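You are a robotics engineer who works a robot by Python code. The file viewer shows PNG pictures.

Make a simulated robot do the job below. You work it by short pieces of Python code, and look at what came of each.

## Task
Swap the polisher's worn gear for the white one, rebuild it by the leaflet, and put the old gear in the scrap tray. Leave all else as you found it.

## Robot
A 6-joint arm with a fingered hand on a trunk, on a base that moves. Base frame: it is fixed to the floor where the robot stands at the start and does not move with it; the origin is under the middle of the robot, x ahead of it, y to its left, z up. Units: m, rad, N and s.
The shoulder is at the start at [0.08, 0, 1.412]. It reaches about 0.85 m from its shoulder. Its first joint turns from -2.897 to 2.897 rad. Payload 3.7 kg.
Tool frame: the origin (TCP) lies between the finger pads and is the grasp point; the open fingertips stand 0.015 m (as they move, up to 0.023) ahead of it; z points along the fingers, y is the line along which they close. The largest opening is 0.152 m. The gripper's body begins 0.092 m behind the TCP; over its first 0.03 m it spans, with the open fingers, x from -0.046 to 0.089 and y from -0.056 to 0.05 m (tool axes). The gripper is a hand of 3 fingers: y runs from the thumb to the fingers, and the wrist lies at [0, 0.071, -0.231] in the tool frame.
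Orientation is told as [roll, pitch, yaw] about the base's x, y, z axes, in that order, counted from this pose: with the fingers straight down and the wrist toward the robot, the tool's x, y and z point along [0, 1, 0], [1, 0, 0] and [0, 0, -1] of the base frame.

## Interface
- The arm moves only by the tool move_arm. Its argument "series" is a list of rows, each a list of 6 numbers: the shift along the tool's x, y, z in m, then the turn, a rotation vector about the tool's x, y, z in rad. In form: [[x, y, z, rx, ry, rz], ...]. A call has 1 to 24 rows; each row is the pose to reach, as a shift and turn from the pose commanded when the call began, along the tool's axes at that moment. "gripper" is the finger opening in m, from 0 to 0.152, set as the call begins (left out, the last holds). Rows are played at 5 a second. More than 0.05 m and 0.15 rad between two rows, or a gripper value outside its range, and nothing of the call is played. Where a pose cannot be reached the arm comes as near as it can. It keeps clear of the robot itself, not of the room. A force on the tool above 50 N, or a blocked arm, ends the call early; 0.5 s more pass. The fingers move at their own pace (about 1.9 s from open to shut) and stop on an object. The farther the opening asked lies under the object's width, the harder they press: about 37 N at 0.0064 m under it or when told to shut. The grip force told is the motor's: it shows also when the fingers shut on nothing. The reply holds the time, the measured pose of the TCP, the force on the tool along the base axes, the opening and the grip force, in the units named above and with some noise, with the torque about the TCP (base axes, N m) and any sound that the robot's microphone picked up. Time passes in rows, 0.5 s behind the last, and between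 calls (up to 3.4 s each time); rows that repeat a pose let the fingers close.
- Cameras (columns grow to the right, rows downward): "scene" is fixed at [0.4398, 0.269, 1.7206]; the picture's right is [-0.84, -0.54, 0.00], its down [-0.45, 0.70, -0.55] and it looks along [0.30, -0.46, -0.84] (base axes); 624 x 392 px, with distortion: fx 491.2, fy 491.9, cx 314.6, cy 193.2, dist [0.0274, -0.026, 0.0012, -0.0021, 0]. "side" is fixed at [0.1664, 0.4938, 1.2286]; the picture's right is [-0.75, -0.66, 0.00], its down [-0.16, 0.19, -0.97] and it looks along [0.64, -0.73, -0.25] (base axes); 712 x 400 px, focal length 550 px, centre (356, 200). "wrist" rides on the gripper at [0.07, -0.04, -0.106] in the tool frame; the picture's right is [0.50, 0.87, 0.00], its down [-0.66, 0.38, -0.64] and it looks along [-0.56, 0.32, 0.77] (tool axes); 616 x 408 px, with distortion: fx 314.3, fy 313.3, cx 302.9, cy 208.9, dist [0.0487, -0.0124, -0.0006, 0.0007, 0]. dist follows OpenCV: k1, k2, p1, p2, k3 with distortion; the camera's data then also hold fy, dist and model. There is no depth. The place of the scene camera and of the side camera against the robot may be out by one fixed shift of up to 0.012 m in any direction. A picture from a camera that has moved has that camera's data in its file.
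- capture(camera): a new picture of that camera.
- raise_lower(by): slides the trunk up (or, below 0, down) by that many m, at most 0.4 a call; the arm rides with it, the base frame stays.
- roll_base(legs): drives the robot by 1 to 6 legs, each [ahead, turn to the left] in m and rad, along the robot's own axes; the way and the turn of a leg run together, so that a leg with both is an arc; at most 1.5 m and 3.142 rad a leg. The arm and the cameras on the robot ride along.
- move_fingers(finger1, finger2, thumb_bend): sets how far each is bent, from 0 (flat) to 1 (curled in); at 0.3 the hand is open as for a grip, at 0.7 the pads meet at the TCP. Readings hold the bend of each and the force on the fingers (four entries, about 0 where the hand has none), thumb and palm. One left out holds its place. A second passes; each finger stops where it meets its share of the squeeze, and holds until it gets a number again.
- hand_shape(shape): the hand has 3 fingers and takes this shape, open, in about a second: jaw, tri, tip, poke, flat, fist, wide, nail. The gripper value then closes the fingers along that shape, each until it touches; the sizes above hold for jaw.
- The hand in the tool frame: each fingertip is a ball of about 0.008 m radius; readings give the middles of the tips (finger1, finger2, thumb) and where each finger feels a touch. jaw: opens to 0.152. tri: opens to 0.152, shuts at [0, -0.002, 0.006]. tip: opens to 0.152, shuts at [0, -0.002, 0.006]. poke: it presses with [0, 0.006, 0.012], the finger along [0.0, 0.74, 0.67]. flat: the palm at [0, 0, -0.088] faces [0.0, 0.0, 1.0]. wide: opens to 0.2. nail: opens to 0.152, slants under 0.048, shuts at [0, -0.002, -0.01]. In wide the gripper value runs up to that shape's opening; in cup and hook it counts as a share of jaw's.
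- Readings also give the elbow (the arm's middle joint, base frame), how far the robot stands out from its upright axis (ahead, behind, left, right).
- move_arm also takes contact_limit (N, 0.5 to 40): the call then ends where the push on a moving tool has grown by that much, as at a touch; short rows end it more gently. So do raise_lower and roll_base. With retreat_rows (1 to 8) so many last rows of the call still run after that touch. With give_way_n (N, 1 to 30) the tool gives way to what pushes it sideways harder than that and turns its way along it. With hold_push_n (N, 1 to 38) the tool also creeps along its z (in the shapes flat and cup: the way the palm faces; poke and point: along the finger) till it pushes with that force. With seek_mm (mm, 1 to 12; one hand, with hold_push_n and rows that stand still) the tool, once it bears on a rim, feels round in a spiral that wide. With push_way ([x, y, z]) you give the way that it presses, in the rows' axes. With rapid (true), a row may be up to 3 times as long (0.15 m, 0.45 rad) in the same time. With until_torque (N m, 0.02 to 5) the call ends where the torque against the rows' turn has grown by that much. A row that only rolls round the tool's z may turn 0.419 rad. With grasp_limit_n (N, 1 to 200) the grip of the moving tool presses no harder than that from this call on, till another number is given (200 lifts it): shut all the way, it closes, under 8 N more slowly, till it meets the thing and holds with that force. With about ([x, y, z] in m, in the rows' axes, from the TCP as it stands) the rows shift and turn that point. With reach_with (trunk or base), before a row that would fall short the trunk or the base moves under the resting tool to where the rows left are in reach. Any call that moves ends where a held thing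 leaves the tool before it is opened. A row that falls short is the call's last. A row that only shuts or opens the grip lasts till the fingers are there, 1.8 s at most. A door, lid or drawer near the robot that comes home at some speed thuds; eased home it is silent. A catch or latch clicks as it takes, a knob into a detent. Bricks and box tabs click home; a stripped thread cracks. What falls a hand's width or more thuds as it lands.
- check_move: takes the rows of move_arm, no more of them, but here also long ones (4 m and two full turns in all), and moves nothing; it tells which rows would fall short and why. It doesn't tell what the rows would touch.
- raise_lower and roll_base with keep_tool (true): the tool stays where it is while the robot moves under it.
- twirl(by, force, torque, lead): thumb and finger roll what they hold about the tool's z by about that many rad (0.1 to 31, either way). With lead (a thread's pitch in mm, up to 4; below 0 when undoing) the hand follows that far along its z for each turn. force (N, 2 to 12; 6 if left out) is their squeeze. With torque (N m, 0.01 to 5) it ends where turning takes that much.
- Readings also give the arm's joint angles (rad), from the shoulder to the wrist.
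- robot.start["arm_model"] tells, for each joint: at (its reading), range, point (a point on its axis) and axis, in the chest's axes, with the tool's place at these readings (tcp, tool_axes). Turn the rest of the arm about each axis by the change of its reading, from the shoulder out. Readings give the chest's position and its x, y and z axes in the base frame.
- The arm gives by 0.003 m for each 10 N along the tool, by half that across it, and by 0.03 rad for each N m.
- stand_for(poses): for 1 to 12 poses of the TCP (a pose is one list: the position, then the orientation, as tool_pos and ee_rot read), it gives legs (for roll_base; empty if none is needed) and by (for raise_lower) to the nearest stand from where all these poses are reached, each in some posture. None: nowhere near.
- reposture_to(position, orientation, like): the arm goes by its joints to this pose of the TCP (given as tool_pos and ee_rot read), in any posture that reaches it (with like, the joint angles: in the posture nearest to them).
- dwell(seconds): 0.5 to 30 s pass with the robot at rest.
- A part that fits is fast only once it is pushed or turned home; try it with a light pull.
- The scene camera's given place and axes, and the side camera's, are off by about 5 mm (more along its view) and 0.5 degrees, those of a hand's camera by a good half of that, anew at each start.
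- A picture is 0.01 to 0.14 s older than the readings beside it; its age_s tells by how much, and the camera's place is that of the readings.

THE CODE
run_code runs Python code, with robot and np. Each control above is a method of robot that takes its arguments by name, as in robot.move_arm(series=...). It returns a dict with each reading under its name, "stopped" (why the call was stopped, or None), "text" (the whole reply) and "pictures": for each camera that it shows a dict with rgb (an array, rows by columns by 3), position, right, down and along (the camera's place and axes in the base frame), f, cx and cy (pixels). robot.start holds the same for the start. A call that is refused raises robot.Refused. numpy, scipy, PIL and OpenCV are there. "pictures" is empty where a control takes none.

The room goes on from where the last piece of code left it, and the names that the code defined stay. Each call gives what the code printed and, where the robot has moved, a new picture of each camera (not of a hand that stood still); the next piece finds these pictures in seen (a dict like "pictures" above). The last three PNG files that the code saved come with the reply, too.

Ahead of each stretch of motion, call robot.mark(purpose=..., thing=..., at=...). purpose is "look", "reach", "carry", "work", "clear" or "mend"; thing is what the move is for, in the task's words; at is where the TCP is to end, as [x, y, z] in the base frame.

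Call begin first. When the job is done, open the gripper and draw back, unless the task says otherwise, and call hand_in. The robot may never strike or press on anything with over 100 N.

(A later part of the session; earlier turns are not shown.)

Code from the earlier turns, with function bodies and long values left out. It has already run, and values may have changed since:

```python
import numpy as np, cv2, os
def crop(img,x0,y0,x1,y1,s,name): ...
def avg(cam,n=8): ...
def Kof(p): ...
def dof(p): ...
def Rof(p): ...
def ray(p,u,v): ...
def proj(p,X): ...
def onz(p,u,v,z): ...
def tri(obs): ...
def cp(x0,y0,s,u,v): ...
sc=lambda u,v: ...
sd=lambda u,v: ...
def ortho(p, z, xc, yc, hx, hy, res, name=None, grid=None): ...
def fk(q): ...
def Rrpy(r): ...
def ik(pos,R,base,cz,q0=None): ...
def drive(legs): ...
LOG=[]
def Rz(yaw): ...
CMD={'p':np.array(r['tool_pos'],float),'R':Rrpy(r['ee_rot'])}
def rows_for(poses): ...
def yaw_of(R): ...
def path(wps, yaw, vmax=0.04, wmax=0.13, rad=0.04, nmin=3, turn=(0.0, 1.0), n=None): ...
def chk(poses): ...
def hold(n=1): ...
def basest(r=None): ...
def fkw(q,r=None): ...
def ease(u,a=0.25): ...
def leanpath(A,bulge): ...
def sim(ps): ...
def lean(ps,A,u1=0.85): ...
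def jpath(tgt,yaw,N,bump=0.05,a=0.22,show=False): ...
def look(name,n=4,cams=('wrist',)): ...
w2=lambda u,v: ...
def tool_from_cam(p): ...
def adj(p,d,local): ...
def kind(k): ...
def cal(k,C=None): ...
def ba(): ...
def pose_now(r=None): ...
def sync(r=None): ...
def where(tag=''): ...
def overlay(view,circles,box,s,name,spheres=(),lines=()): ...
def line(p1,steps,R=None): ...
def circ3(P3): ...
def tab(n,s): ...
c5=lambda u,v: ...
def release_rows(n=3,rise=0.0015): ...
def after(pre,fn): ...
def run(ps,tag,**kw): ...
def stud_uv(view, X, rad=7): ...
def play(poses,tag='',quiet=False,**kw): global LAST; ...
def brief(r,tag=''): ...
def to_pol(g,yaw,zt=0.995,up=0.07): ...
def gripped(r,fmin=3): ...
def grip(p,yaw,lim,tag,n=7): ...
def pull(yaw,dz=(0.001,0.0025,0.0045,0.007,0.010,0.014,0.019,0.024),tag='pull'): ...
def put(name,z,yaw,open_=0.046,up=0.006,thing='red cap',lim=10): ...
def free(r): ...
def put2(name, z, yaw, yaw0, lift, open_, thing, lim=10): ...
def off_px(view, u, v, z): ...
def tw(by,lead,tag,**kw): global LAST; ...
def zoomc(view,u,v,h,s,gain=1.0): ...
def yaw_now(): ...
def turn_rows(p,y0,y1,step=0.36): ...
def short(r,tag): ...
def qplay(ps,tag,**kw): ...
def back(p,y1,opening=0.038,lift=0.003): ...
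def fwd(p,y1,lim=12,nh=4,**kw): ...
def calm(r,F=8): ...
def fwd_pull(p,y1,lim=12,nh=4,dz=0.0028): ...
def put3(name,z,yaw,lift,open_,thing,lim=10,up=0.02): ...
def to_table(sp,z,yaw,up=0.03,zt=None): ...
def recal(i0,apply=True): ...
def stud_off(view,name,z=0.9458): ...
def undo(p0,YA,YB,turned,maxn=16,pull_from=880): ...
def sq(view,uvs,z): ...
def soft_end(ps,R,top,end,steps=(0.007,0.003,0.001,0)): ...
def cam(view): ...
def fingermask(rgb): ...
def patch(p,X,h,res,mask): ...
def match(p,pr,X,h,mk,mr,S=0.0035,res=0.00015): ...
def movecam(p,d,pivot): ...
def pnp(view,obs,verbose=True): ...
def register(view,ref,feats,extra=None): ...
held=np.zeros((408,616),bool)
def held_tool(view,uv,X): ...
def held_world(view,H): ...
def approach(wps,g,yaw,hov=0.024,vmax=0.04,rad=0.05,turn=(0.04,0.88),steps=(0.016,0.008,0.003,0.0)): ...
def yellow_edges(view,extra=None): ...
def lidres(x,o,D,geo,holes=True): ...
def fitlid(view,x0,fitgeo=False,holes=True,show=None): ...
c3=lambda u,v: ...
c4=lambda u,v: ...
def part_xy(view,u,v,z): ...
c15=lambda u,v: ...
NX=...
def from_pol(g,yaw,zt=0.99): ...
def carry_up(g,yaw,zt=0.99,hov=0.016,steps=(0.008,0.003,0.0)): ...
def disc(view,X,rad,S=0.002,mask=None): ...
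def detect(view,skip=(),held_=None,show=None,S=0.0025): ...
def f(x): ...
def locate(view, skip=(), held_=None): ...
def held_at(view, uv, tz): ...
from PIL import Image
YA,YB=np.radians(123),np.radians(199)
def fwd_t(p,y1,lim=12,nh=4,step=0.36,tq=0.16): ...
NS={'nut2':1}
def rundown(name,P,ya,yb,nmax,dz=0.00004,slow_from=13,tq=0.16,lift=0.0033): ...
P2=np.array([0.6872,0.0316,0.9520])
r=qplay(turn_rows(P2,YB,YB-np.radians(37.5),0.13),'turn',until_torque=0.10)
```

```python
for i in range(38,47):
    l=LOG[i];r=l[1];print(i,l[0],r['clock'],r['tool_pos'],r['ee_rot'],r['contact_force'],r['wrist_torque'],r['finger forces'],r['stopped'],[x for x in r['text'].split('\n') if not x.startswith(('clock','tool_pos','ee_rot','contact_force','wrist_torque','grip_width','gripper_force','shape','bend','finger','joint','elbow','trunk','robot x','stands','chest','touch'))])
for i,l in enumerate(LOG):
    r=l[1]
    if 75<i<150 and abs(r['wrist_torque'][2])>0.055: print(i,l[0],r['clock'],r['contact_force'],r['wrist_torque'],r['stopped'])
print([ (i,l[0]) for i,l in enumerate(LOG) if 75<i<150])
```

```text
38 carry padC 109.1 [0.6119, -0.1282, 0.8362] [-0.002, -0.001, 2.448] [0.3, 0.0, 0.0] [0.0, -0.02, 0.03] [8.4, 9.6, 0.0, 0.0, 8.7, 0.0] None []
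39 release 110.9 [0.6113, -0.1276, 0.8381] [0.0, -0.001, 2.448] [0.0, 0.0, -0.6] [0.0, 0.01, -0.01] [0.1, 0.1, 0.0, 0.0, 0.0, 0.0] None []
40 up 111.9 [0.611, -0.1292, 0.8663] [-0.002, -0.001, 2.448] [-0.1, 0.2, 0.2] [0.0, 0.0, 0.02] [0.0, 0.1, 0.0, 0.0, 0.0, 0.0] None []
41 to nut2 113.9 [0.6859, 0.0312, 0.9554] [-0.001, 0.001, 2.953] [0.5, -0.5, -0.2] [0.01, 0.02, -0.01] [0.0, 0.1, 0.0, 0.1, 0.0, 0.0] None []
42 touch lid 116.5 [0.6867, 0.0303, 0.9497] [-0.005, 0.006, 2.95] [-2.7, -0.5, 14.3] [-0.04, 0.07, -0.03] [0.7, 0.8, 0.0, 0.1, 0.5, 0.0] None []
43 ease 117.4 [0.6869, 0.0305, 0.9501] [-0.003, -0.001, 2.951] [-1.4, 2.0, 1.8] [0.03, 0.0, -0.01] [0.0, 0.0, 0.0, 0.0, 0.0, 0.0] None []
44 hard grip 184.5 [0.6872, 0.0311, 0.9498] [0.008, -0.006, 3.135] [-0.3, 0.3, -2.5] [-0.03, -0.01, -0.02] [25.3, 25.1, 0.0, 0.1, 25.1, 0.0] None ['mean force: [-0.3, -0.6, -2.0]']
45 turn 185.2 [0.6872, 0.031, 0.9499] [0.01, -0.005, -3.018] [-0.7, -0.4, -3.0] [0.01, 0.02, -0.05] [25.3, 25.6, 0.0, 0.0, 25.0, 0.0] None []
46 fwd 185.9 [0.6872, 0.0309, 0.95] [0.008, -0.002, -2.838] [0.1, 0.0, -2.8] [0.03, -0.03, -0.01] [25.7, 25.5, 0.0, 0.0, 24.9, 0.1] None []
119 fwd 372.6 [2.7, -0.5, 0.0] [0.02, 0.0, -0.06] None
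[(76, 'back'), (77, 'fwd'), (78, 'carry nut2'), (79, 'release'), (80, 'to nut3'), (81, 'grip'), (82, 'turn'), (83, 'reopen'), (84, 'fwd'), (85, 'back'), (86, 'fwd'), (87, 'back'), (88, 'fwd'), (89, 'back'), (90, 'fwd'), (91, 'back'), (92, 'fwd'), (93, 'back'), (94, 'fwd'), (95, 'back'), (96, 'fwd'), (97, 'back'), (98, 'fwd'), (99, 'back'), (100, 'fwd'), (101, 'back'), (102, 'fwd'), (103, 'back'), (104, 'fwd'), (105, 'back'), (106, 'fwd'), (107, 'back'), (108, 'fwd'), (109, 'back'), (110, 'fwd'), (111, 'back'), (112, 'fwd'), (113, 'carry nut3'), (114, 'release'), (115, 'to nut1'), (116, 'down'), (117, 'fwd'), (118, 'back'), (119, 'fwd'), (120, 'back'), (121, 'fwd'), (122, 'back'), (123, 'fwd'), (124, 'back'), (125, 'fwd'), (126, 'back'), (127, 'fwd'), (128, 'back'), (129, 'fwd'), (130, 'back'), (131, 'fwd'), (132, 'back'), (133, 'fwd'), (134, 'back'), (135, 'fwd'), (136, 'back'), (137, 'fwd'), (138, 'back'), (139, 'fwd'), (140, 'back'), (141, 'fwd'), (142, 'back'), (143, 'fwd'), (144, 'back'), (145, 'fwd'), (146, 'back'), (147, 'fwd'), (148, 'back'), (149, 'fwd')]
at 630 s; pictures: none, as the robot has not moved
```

```python
y0=yaw_now()
r=qplay(turn_rows(P2,y0,y0-np.radians(10),0.045),'snug',until_torque=0.09);print(r['text'])
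look('m2_7',4)
Image.fromarray(np.hstack([zoomc('m2_6',304,180,42,10),zoomc('m2_7',304,180,42,10)])).save('a.png')
```

```text
snug      t 630.9 p [0.6872, 0.0318, 0.9512] yaw 152 F [0.6, 3.3, 0.7] Tz 0.13 w 0.0189 ff [10.6, 11.8, 13.2] c [ 0.4 -0.8] r 17.5  
clock: 630.9
tool_pos: [0.6872, 0.0318, 0.9512]
ee_rot: [-0.001, -0.002, 2.651]
contact_force: [0.6, 3.3, 0.7]
wrist_torque: [0.03, 0.01, 0.13]
grip_width: 0.0189
gripper_force: 11.7
shape: tip
bend: [0.65, 0.66, 0.65]
finger forces: [10.6, 11.8, 0.1, 0.0, 13.2, 0.1]
fingertips: [[0.015, 0.0089, 0.0058], [-0.0148, 0.0078, 0.0057], [0.0003, -0.0183, 0.0061]]
touch: [[0.0112, 0.0059, 0.0061], [-0.0093, 0.0052, 0.0058], [0.0008, -0.0133, 0.0058]]
joint angles: [-0.939, 0.358, 0.0, 1.641, -0.665, -1.714, -2.07]
elbow: [0.4438, -0.1089, 1.1034]
joints allow a turn about the tool's z of: [0.524, -0.873]
trunk travel left (down, up): [-0.773, 0.067]
robot x, y, heading: [0.2571, -0.2086, -0.163]
stands out: [0.45, 0.268, 0.385, 0.304]
chest position: [0.2555, -0.2065, 1.412]
chest axes: [[0.9868, -0.1622, -0.0003], [0.1622, 0.9868, -0.0008], [0.0004, 0.0008, 1.0]]
at 631 s; pictures: scene, wrist, side, a.png
```

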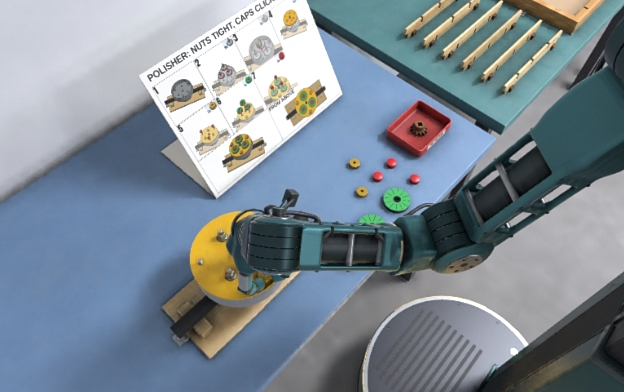

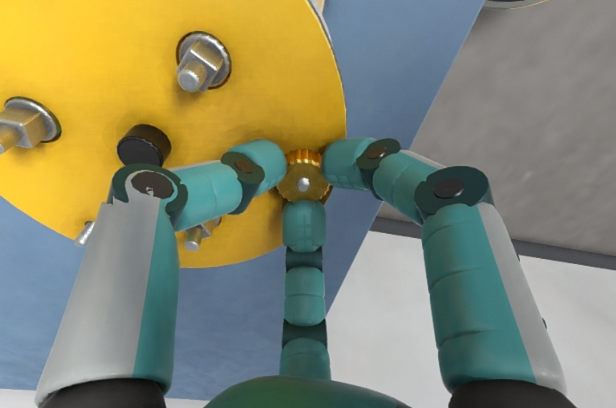

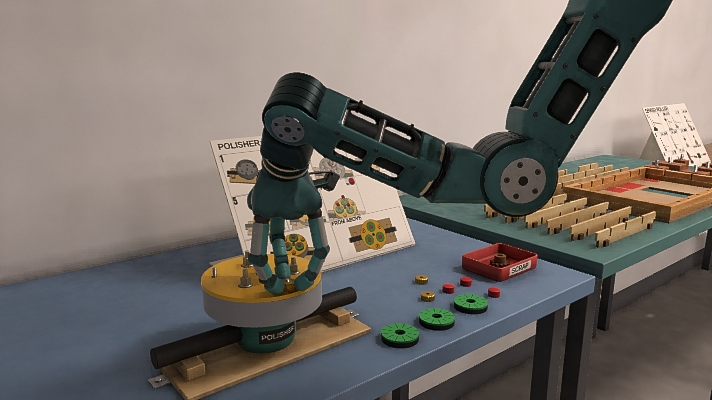

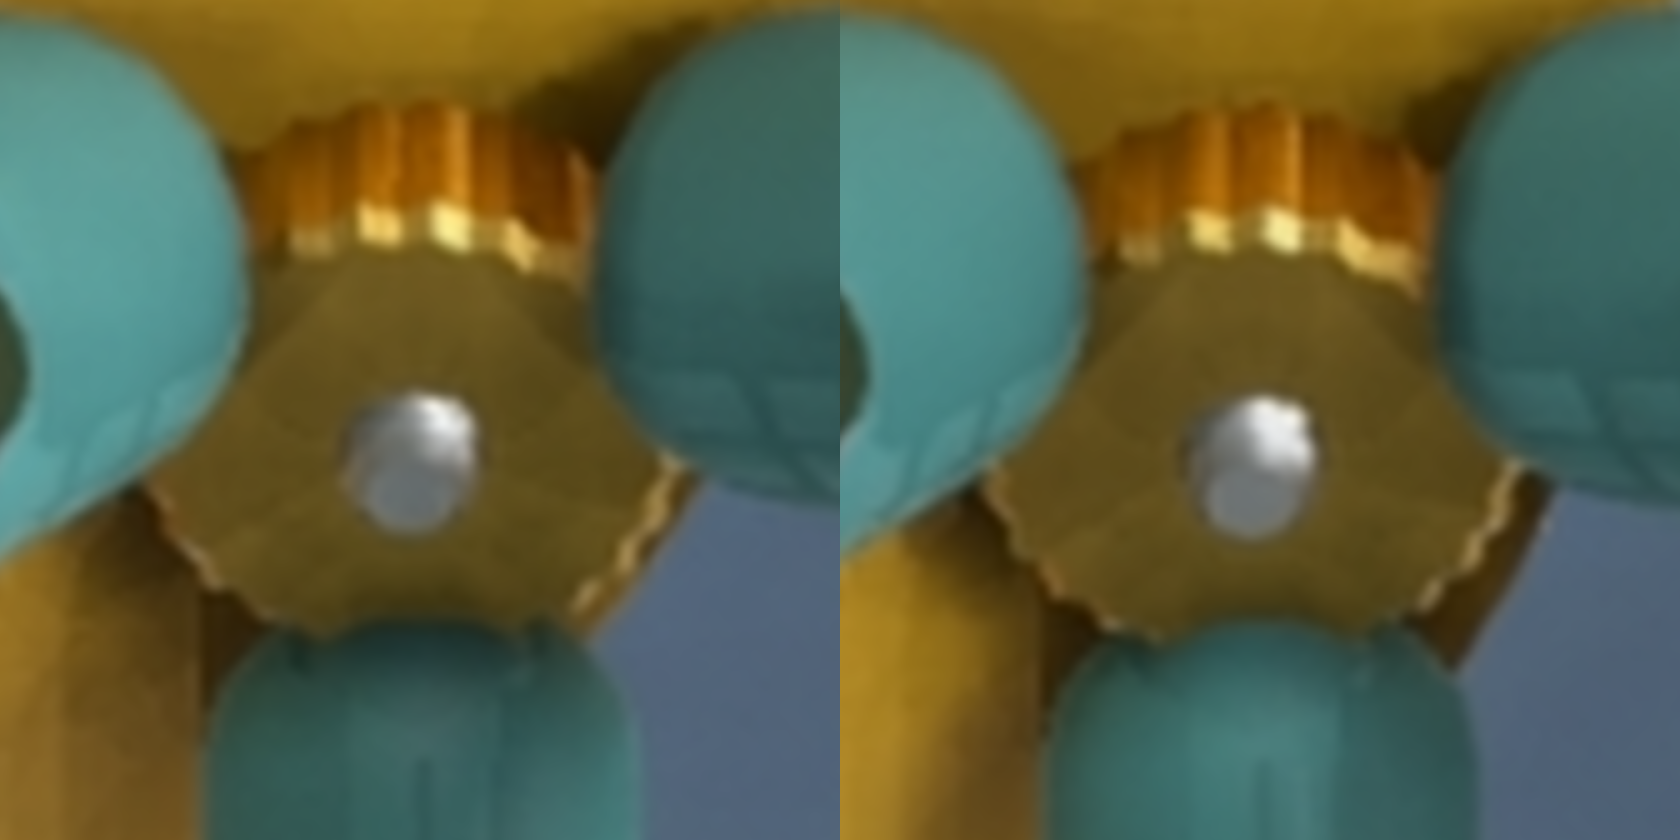

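```python
y0=yaw_now()
r=qplay(turn_rows(P2,y0,y0-np.radians(12),0.055),'snug',until_torque=0.09);print(r['text'])
look('m2_8',4)
Image.fromarray(np.hstack([zoomc('m2_7',304,180,42,10),zoomc('m2_8',304,180,42,10)])).save('a.png')
```

```text
snug      t 632.2 p [0.6872, 0.0316, 0.9513] yaw 140 F [-0.4, 0.5, 0.2] Tz 0.11 w 0.0189 ff [10.5, 11.1, 10.8] c [-0.2 -0.5] r 17.8  
clock: 632.2
tool_pos: [0.6872, 0.0316, 0.9513]
ee_rot: [-0.004, -0.002, 2.44]
contact_force: [-0.4, 0.5, 0.2]
wrist_torque: [0.0, 0.01, 0.11]
grip_width: 0.0189
gripper_force: 12.4
shape: tip
bend: [0.65, 0.66, 0.65]
finger forces: [10.5, 11.1, 0.0, 0.0, 10.8, 0.0]
fingertips: [[0.015, 0.0089, 0.0058], [-0.0152, 0.0092, 0.0056], [0.0003, -0.0183, 0.0061]]
touch: [[0.0107, 0.0053, 0.006], [-0.01, 0.0065, 0.0062], [-0.0007, -0.0123, 0.0061]]
joint angles: [-0.948, 0.4, 0.0, 1.573, -0.719, -1.82, -1.895]
elbow: [0.4498, -0.0994, 1.1079]
joints allow a turn about the tool's z of: [0.349, -1.047]
trunk travel left (down, up): [-0.773, 0.067]
robot x, y, heading: [0.2571, -0.2086, -0.163]
stands out: [0.446, 0.268, 0.401, 0.304]
chest position: [0.2569, -0.2055, 1.4106]
chest axes: [[0.9867, -0.1624, -0.0002], [0.1624, 0.9867, -0.0004], [0.0003, 0.0003, 1.0]]
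at 632 s; pictures: scene, wrist, side, a.png
```

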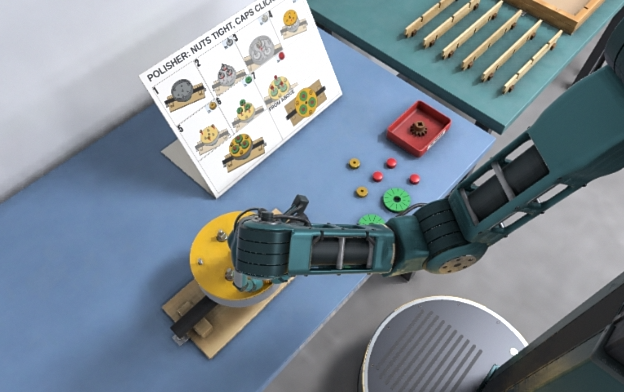

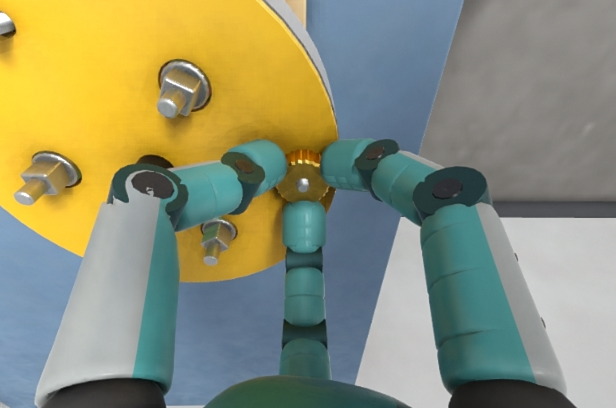

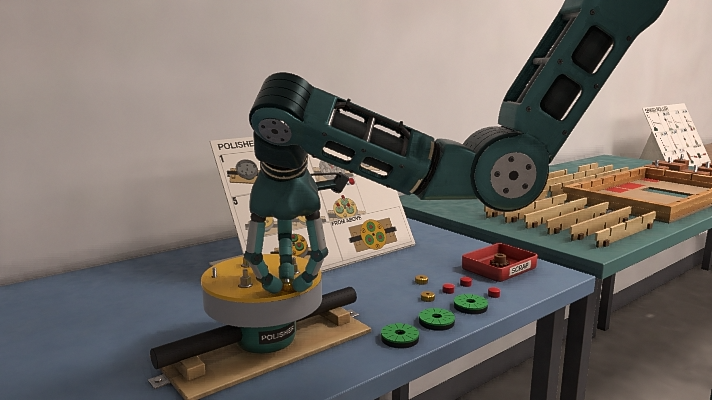

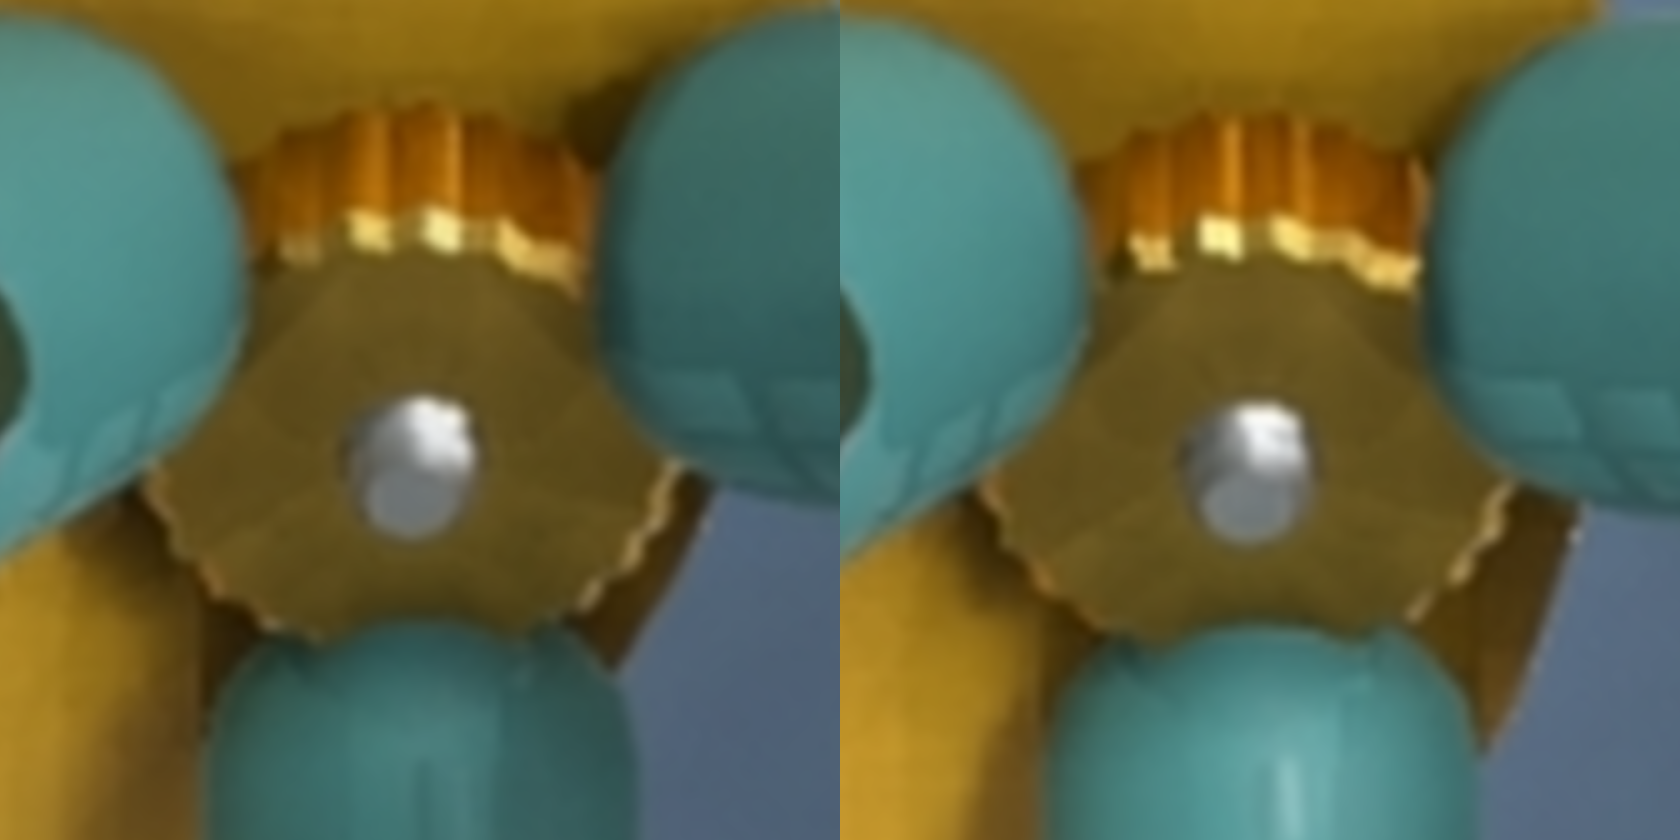

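```python
for i in (81,82,84,117): print(i,LOG[i][1]['finger forces'],LOG[i][1]['wrist_torque'])
y0=yaw_now()
r=qplay([(P2,Rz(y0))]*2+turn_rows(P2,y0,y0-np.radians(7.5),0.035),'snug',gripper=0.0,grasp_limit_n=20,until_torque=0.11);print(r['text'])
look('m2_9',4)
Image.fromarray(np.hstack([zoomc('m2_8',304,180,42,10),zoomc('m2_9',304,180,42,10)])).save('a.png')
```

```text
81 [34.5, 33.5, 0.0, 0.0, 17.7, 0.1] [0.08, 0.08, -0.01]
82 [33.7, 31.8, 0.0, 0.0, 18.8, 0.0] [0.05, 0.07, -0.05]
84 [17.5, 19.4, 0.0, 0.0, 18.4, 0.0] [-0.01, 0.0, -0.03]
117 [17.8, 17.8, 0.0, 0.0, 18.3, 0.1] [-0.01, 0.02, -0.01]
snug      t 634.6 p [0.6873, 0.0315, 0.9516] yaw 133 F [1.7, 0.8, -0.7] Tz 0.16 w 0.0189 ff [16.8, 17.8, 18.0] c [-0.1 -1.3] r 17.0  
clock: 634.6
tool_pos: [0.6873, 0.0315, 0.9516]
ee_rot: [-0.002, -0.003, 2.314]
contact_force: [1.7, 0.8, -0.7]
wrist_torque: [0.0, 0.01, 0.16]
grip_width: 0.0189
gripper_force: 20.1
shape: tip
bend: [0.66, 0.66, 0.65]
finger forces: [16.8, 17.8, 0.1, 0.0, 18.0, 0.0]
fingertips: [[0.014, 0.0082, 0.0058], [-0.0142, 0.0081, 0.0063], [0.0003, -0.0183, 0.0061]]
touch: [[0.0102, 0.0058, 0.0055], [-0.0096, 0.0061, 0.006], [0.0004, -0.0119, 0.0059]]
joint angles: [-0.948, 0.426, 0.0, 1.531, -0.74, -1.888, -1.794]
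elbow: [0.4582, -0.095, 1.1164]
joints allow a turn about the tool's z of: [0.175, -1.222]
trunk travel left (down, up): [-0.773, 0.067]
robot x, y, heading: [0.2571, -0.2086, -0.163]
stands out: [0.443, 0.268, 0.41, 0.304]
chest position: [0.2574, -0.2054, 1.4106]
chest axes: [[0.9868, -0.1622, -0.0006], [0.1622, 0.9868, -0.0005], [0.0006, 0.0004, 1.0]]
at 635 s; pictures: scene, wrist, side, a.png
```

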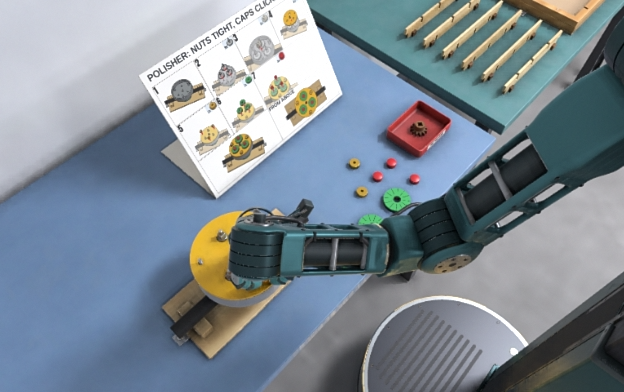

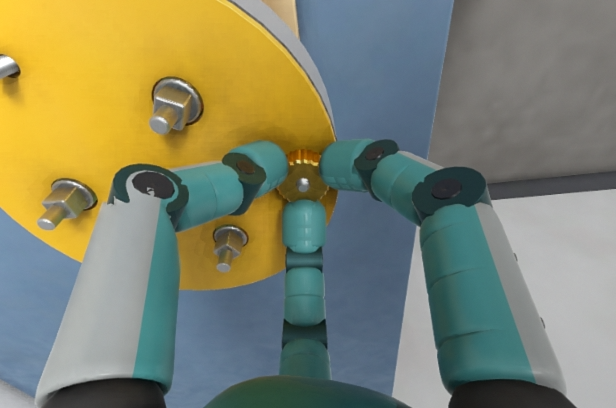

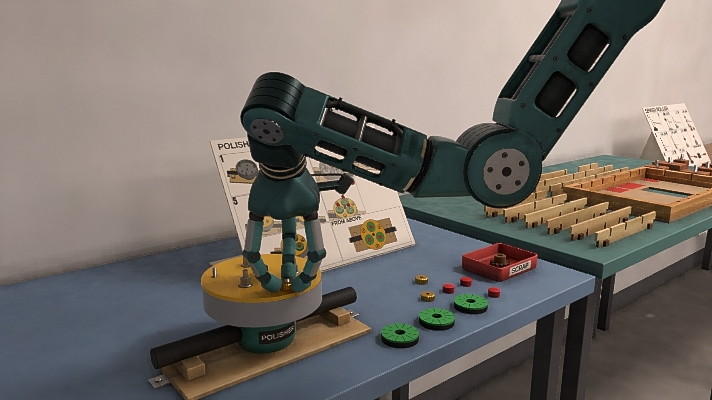

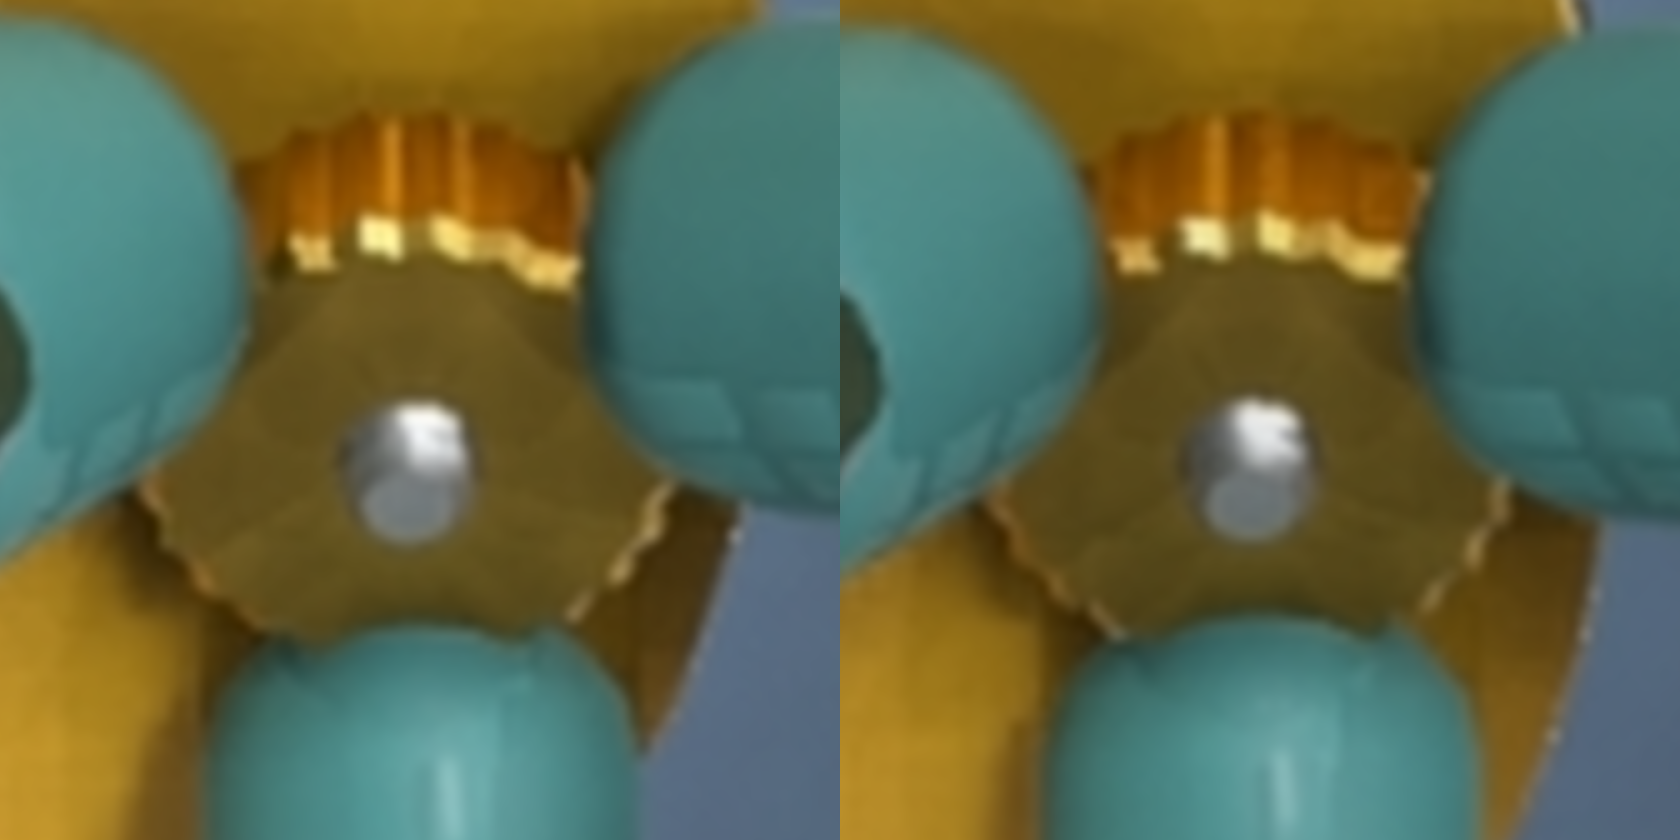

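```python
y0=yaw_now()
r=qplay(turn_rows(P2,y0,y0-np.radians(6.5),0.03)+[(P2,Rz(y0-np.radians(6.5)))]*2,'snug',until_torque=0.08);print(r['text'])
look('m2_10',4)
Image.fromarray(np.hstack([zoomc('m2_9',304,180,42,10),zoomc('m2_10',304,180,42,10)])).save('a.png')
```

```text
snug      t 636.0 p [0.6872, 0.0329, 0.9564] yaw 126 F [0.1, 2.1, 4.8] Tz 0.21 w 0.0182 ff [24.8, 23.1, 17.7] c [1.1 1.3] r 12.6  
clock: 636.0
tool_pos: [0.6872, 0.0329, 0.9564]
ee_rot: [-0.006, -0.004, 2.2]
contact_force: [0.1, 2.1, 4.8]
mean force: [-0.21, 1.93, 5.6]
wrist_torque: [0.04, 0.01, 0.21]
grip_width: 0.0182
gripper_force: 20.0
shape: tip
bend: [0.68, 0.69, 0.66]
finger forces: [24.8, 23.1, 0.0, 0.0, 17.7, 0.0]
fingertips: [[0.012, 0.0075, 0.0053], [-0.0108, 0.0055, 0.0032], [-0.0001, -0.0112, 0.003]]
touch: [[0.0092, 0.007, 0.0125], [-0.0101, 0.0038, 0.0127], [0.0007, -0.0127, 0.0122]]
joint angles: [-0.944, 0.454, 0.0, 1.499, -0.752, -1.955, -1.709]
elbow: [0.4622, -0.0927, 1.1209]
joints allow a turn about the tool's z of: [0.0, -1.396]
trunk travel left (down, up): [-0.773, 0.067]
robot x, y, heading: [0.257, -0.2086, -0.163]
stands out: [0.44, 0.268, 0.416, 0.304]
chest position: [0.2556, -0.2073, 1.4128]
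chest axes: [[0.9868, -0.1621, 0.0006], [0.1621, 0.9868, -0.0001], [-0.0005, 0.0002, 1.0]]
at 636 s; pictures: scene, wrist, side, a.png
```

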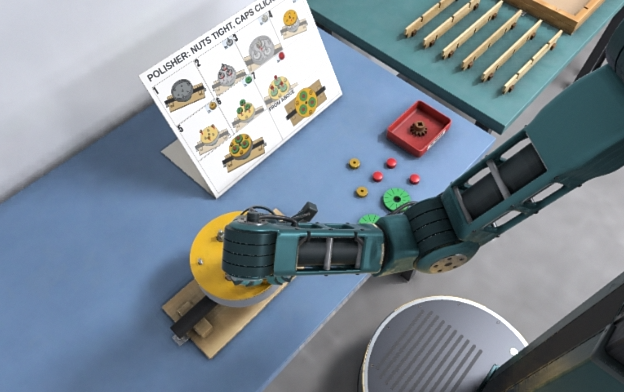

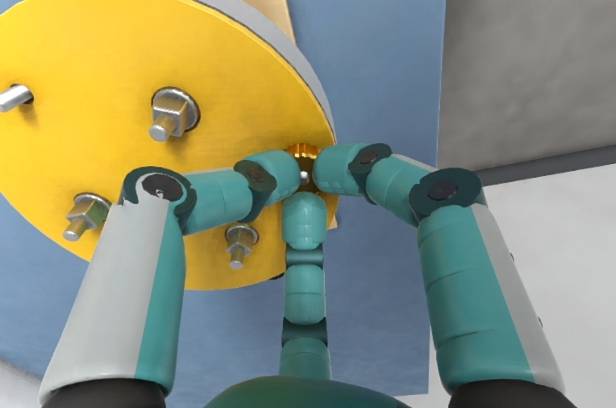

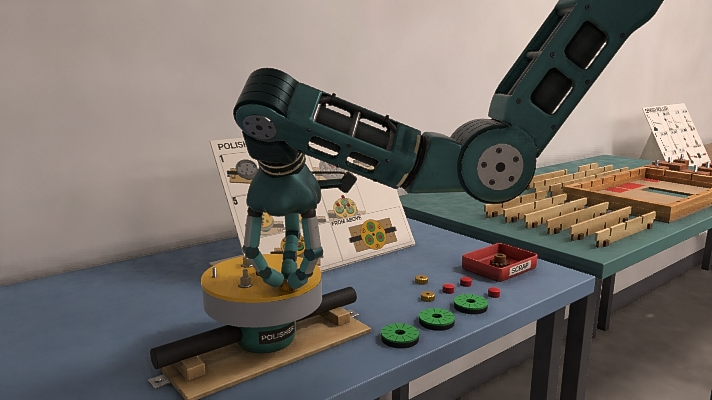

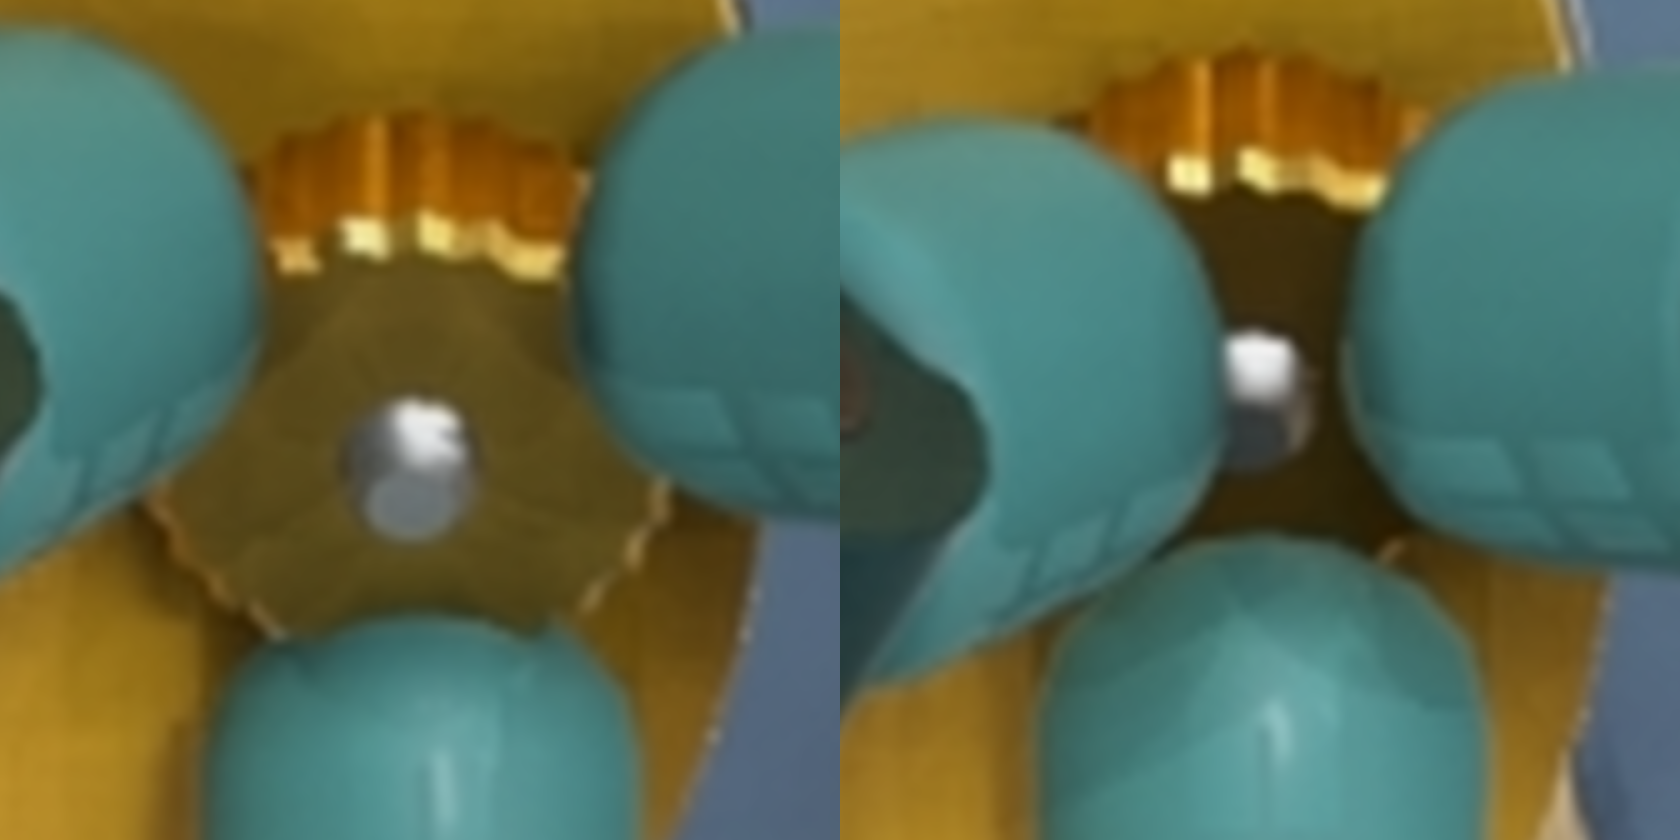

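```python
i0=[i for i,l in enumerate(LOG) if l[0]=='first'][-1]+1
MARK=recal(i0)
print(CMD['p'],np.degrees(yaw_now()),NX)
g=np.array([NX['nut3'][0],NX['nut3'][1],0.8357])
robot.mark(purpose='clear',thing='nut',at=[0.687,0.031,0.975])
r=play([(CMD['p']+[0,0,0.002],CMD['R']),(CMD['p']+[0,0,0.003],CMD['R']),(CMD['p']+[0,0,0.004],CMD['R'])],'release',gripper=0.040)
print(r['touch'])
look('m2_11',4)
if free(r):
    robot.mark(purpose='reach',thing='nut',at=g.tolist())
    ps=from_pol(g+[0,0,0.010],np.radians(113))
    print(len(ps))
    r=run(ps,'to nut3',gripper=0.040)
    look('p3_0',4)
    Image.fromarray(np.hstack([zoomc('m2_11',304,175,60,7),zoomc('p3_0',304,175,60,7)])).save('a.png')
```

```text
23 rot mrad [ 0.7 -0.9  2.6] sd [2.5 2.3 2.7] shift here mm [-0.4 -0.1 -1.1] sd [0.8 0.7 0.9]
[0.6868 0.0315 0.9509] 125.64664844565533 {'nut2': array([ 0.6668, -0.2257,  0.83  ]), 'nut3': array([ 0.661 , -0.2773,  0.83  ]), 'nut1': array([ 0.7132, -0.3355,  0.83  ])}
release t 637.7 pos [0.6873, 0.0321, 0.9559] rot [-0.003, -0.001, 2.193] F [-0.6, 0.1, -0.3] T [-0.01, -0.01, 0.03] w 0.0404 g 0.1 ff [0.1, 0.0, 0.0, 0.0, 0.0, 0.0] stop None
    read-cmd mm [0.5 0.6 1. ] mrad [ 2. -1.  0.] tips [[0.0242, 0.0142, 0.0063], [-0.0239, 0.0142, 0.0061], [-0.0004, -0.0296, 0.0059]]
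Traceback (most recent call last):
  File "code106", line 7, in <module>
    print(r['touch'])
          ~^^^^^^^^^
KeyError: 'touch'
at 638 s; pictures: scene, wrist, side
```

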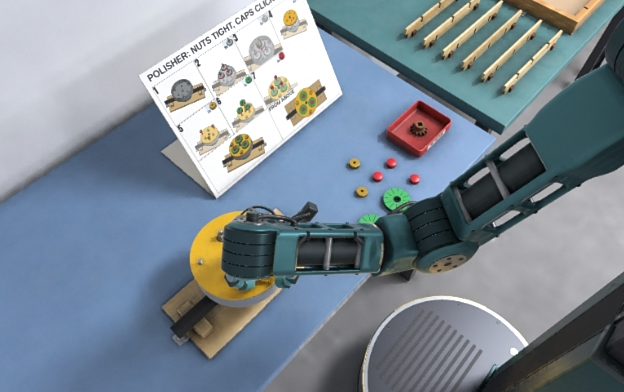

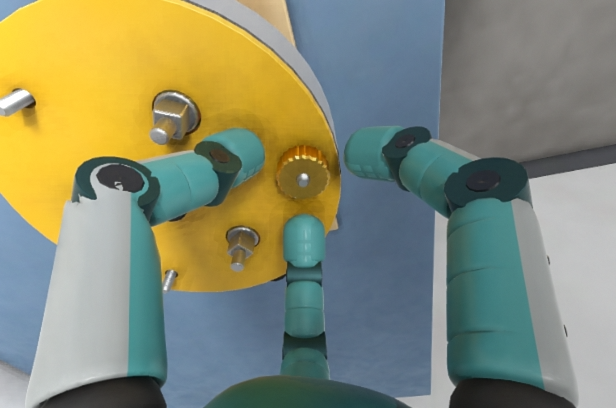

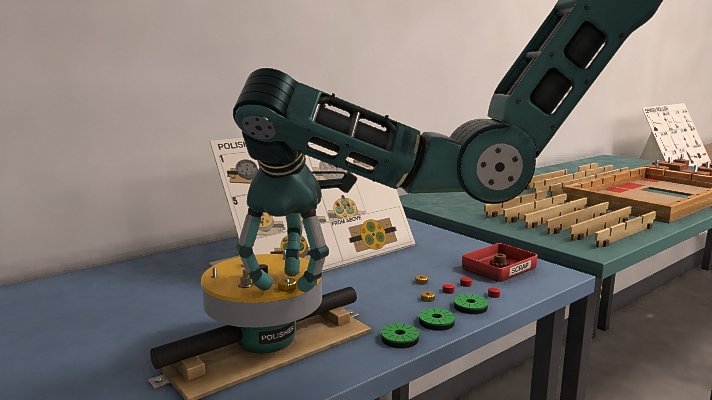

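```python
look('m2_11',4)
g=np.array([0.6607,-0.2773,0.8357])
robot.mark(purpose='reach',thing='nut',at=g.tolist())
ps=from_pol(g,np.radians(113))
print(len(ps))
r=run(ps,'to nut3',gripper=0.040)
look('p3_0',4)
Image.fromarray(np.hstack([zoomc('m2_11',304,175,60,7),zoomc('p3_0',304,175,60,7)])).save('a.png')
```

```text
18
n 18 err 0.0116 q6min -2.01 q7 -2.1 -1.72 elbow 1.51 step 0.04 0.026
Traceback (most recent call last):
  File "code107", line 6, in <module>
    r=run(ps,'to nut3',gripper=0.040)
  File "code28", line 11, in run
    Q,es=sim(ps);assert max(es)<0.001,np.round(es,3)
                        ^^^^^^^^^^^^^
AssertionError: [0.    0.002 0.01  0.012 0.01  0.006 0.    0.    0.    0.    0.    0.    0.    0.    0.    0.    0.    0.   ]
at 638 s; pictures: none, as the robot has not moved
```

```python
p=CMD['p'].copy()
for zt,turn in [(0.974,(0.3,0.9)),(0.972,(0.35,0.9)),(0.978,(0.3,0.9))]:
    ps=approach([[p[0],p[1],zt],[0.655,-0.07,zt+0.003],[0.655,-0.19,0.955],[g[0],g[1],g[2]+0.07]],g,np.radians(113),rad=0.03,turn=turn)
    Q,es=sim(ps);print(zt,np.round(es,4));print(np.array([q[0] for q in ps])[:6])
```

```text
n 18 err 0.0058 q6min -2.01 q7 -2.1 -1.72 elbow 1.51 step 0.038 0.036
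0.974 [0.     0.     0.0039 0.0058 0.0047 0.     0.     0.     0.     0.     0.     0.     0.     0.     0.     0.     0.     0.    ]
[[ 0.6868  0.0315  0.9597]
 [ 0.685   0.0256  0.9713]
 [ 0.6779  0.0029  0.9748]
 [ 0.6677 -0.0294  0.9758]
 [ 0.658  -0.066   0.9757]
 [ 0.655  -0.1034  0.9709]]
n 18 err 0.0048 q6min -2.01 q7 -2.11 -1.72 elbow 1.51 step 0.038 0.04
0.972 [0.     0.     0.003  0.0048 0.0031 0.     0.     0.     0.     0.     0.     0.     0.     0.     0.     0.     0.     0.    ]
[[ 0.6868  0.0315  0.9597]
 [ 0.6846  0.0243  0.97  ]
 [ 0.6775  0.0016  0.9729]
 [ 0.6674 -0.0305  0.9738]
 [ 0.6578 -0.067   0.9738]
 [ 0.655  -0.1043  0.9693]]
n 18 err 0.0078 q6min -2.01 q7 -2.1 -1.72 elbow 1.51 step 0.038 0.036
0.978 [0.     0.0002 0.0057 0.0078 0.0069 0.0002 0.     0.     0.     0.     0.     0.     0.     0.     0.     0.     0.     0.    ]
[[ 0.6868  0.0315  0.9598]
 [ 0.6857  0.028   0.9732]
 [ 0.6787  0.0056  0.9787]
 [ 0.6685 -0.0271  0.9797]
 [ 0.6583 -0.064   0.9797]
 [ 0.655  -0.1017  0.9741]]
at 638 s; pictures: none, as the robot has not moved
```

```python
ps=approach([[p[0],p[1],0.976],[0.655,-0.07,0.978],[0.655,-0.19,0.955],[g[0],g[1],g[2]+0.07]],g,np.radians(131),rad=0.03,turn=(0.0,0.2))
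Q,es=sim(ps);print(np.round(es,4))
if max(es)<0.001:
    r=play(ps,'to nut3',gripper=0.038)
    look('p3_0',4)
    Image.fromarray(np.hstack([zoomc('m2_11',304,175,60,7),zoomc('p3_0',304,175,60,7)])).save('a.png')
```

```text
n 18 err 0.0 q6min -1.99 q7 -2.35 -1.74 elbow 1.52 step 0.038 0.046
[0. 0. 0. 0. 0. 0. 0. 0. 0. 0. 0. 0. 0. 0. 0. 0. 0. 0.]
to nut3 t 641.8 pos [0.6601, -0.2759, 0.8352] rot [-0.004, -0.004, 2.286] F [0.0, -0.4, 0.7] T [-0.01, 0.01, 0.01] w 0.0373 g 0.2 ff [0.0, 0.0, 0.0, 0.0, 0.2, 0.1] stop None
    read-cmd mm [-0.6  1.4 -0.5] mrad [ 6. -0. -0.] tips [[0.0228, 0.0141, 0.0063], [-0.0235, 0.0132, 0.0055], [-0.0003, -0.0268, 0.0065]]
at 642 s; pictures: scene, wrist, side, a.png
```

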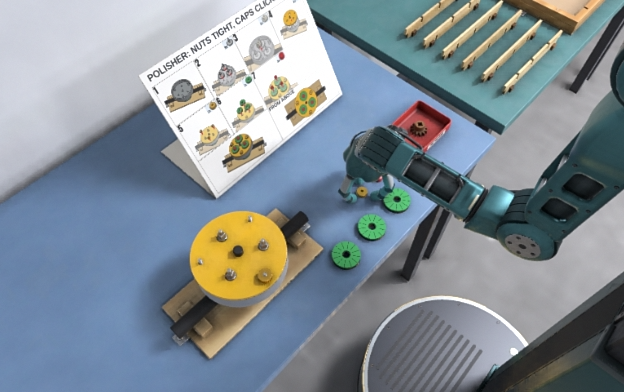

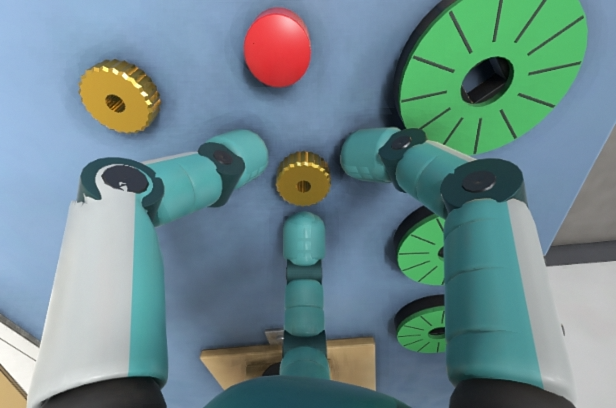

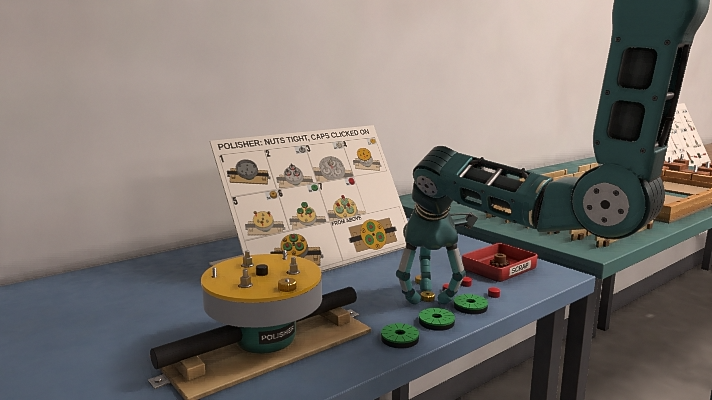

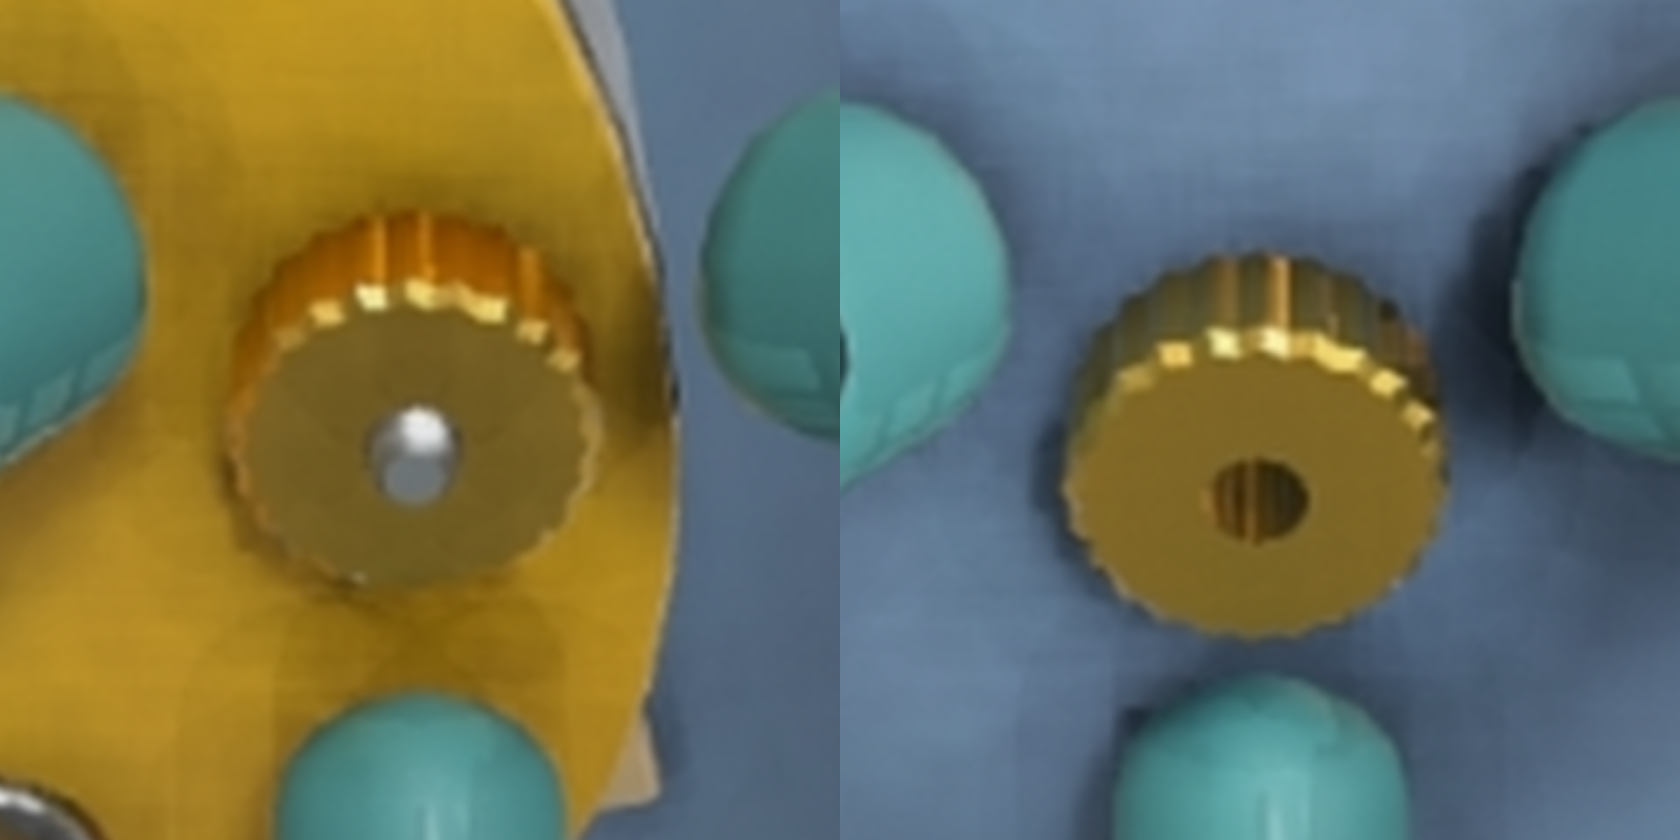

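```python
r=grip(CMD['p'],yaw_now(),12,'grip nut3',n=4);print(r.get('touch'))
assert gripped(r,4)
S3=np.array([0.7768,-0.0458,0.972])
robot.mark(purpose='carry',thing='nut',at=[0.7768,-0.0458,0.953])
ps=carry_up(S3,np.radians(188),zt=0.992,hov=0.008,steps=(0.003,0.0))
Q,es=sim(ps);print(len(ps),np.round(es,4))
if max(es)<0.001 and len(ps)<=24:
    r=play(ps,'carry nut3');print(r.get('touch'))
    look('h3_0',5,cams=('wrist','side'))
    locate('h3_0',skip=('stud3','stud2'),held_=held)
    Image.fromarray(zoomc('h3_0',304,175,60,7)).save('a.png')
```

```text
grip nut3 t 643.1 pos [0.6596, -0.2776, 0.8359] rot [-0.004, -0.004, 2.286] F [0.7, 0.3, 1.1] T [0.03, 0.01, 0.01] w 0.02 g 8.7 ff [7.7, 8.2, 0.0, 0.1, 9.0, 0.0] stop None
   >> mean force: [0.45, -0.18, 0.55]
   >> touch: [[0.0105, 0.0062, 0.0057], [-0.0115, 0.0047, 0.0056], [0.0014, -0.0118, 0.0069]]
    read-cmd mm [-1.1 -0.3  0.2] mrad [ 6. -0. -0.] tips [[0.0162, 0.0092, 0.0049], [-0.0153, 0.0095, 0.006], [0.0006, -0.0182, 0.0056]]
[[0.0105, 0.0062, 0.0057], [-0.0115, 0.0047, 0.0056], [0.0014, -0.0118, 0.0069]]
n 16 err 0.0 q6min -1.56 q7 -2.9 -2.25 elbow 1.69 step 0.037 0.116
16 [0. 0. 0. 0. 0. 0. 0. 0. 0. 0. 0. 0. 0. 0. 0. 0.]
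carry nut3 t 646.7 pos [0.7775, -0.0467, 0.9726] rot [0.002, 0.0, -3.003] F [-0.8, -0.3, -0.6] T [0.0, -0.01, 0.01] w 0.0201 g 11.4 ff [9.7, 10.5, 0.1, 0.1, 10.9, 0.0] stop None
   >> touch: [[0.0102, 0.0071, 0.0051], [-0.0109, 0.0049, 0.0057], [0.0015, -0.0122, 0.0059]]
    read-cmd mm [ 0.7 -0.9  0.6] mrad [-2. -0. -1.] tips [[0.0148, 0.0093, 0.0046], [-0.0153, 0.0095, 0.006], [0.0004, -0.0169, 0.0054]]
[[0.0102, 0.0071, 0.0051], [-0.0109, 0.0049, 0.0057], [0.0015, -0.0122, 0.0059]]
h3_0 ['pinB', 'pinC', 'knob'] 497 tcp [ 0.777  -0.0453  0.9718] d [ 0.3  0.   0.1 -3.9 -0.9 -0.2] sig [0.24 0.16 0.34] res px 0.8
at 647 s; pictures: scene, wrist, side, a.png
```

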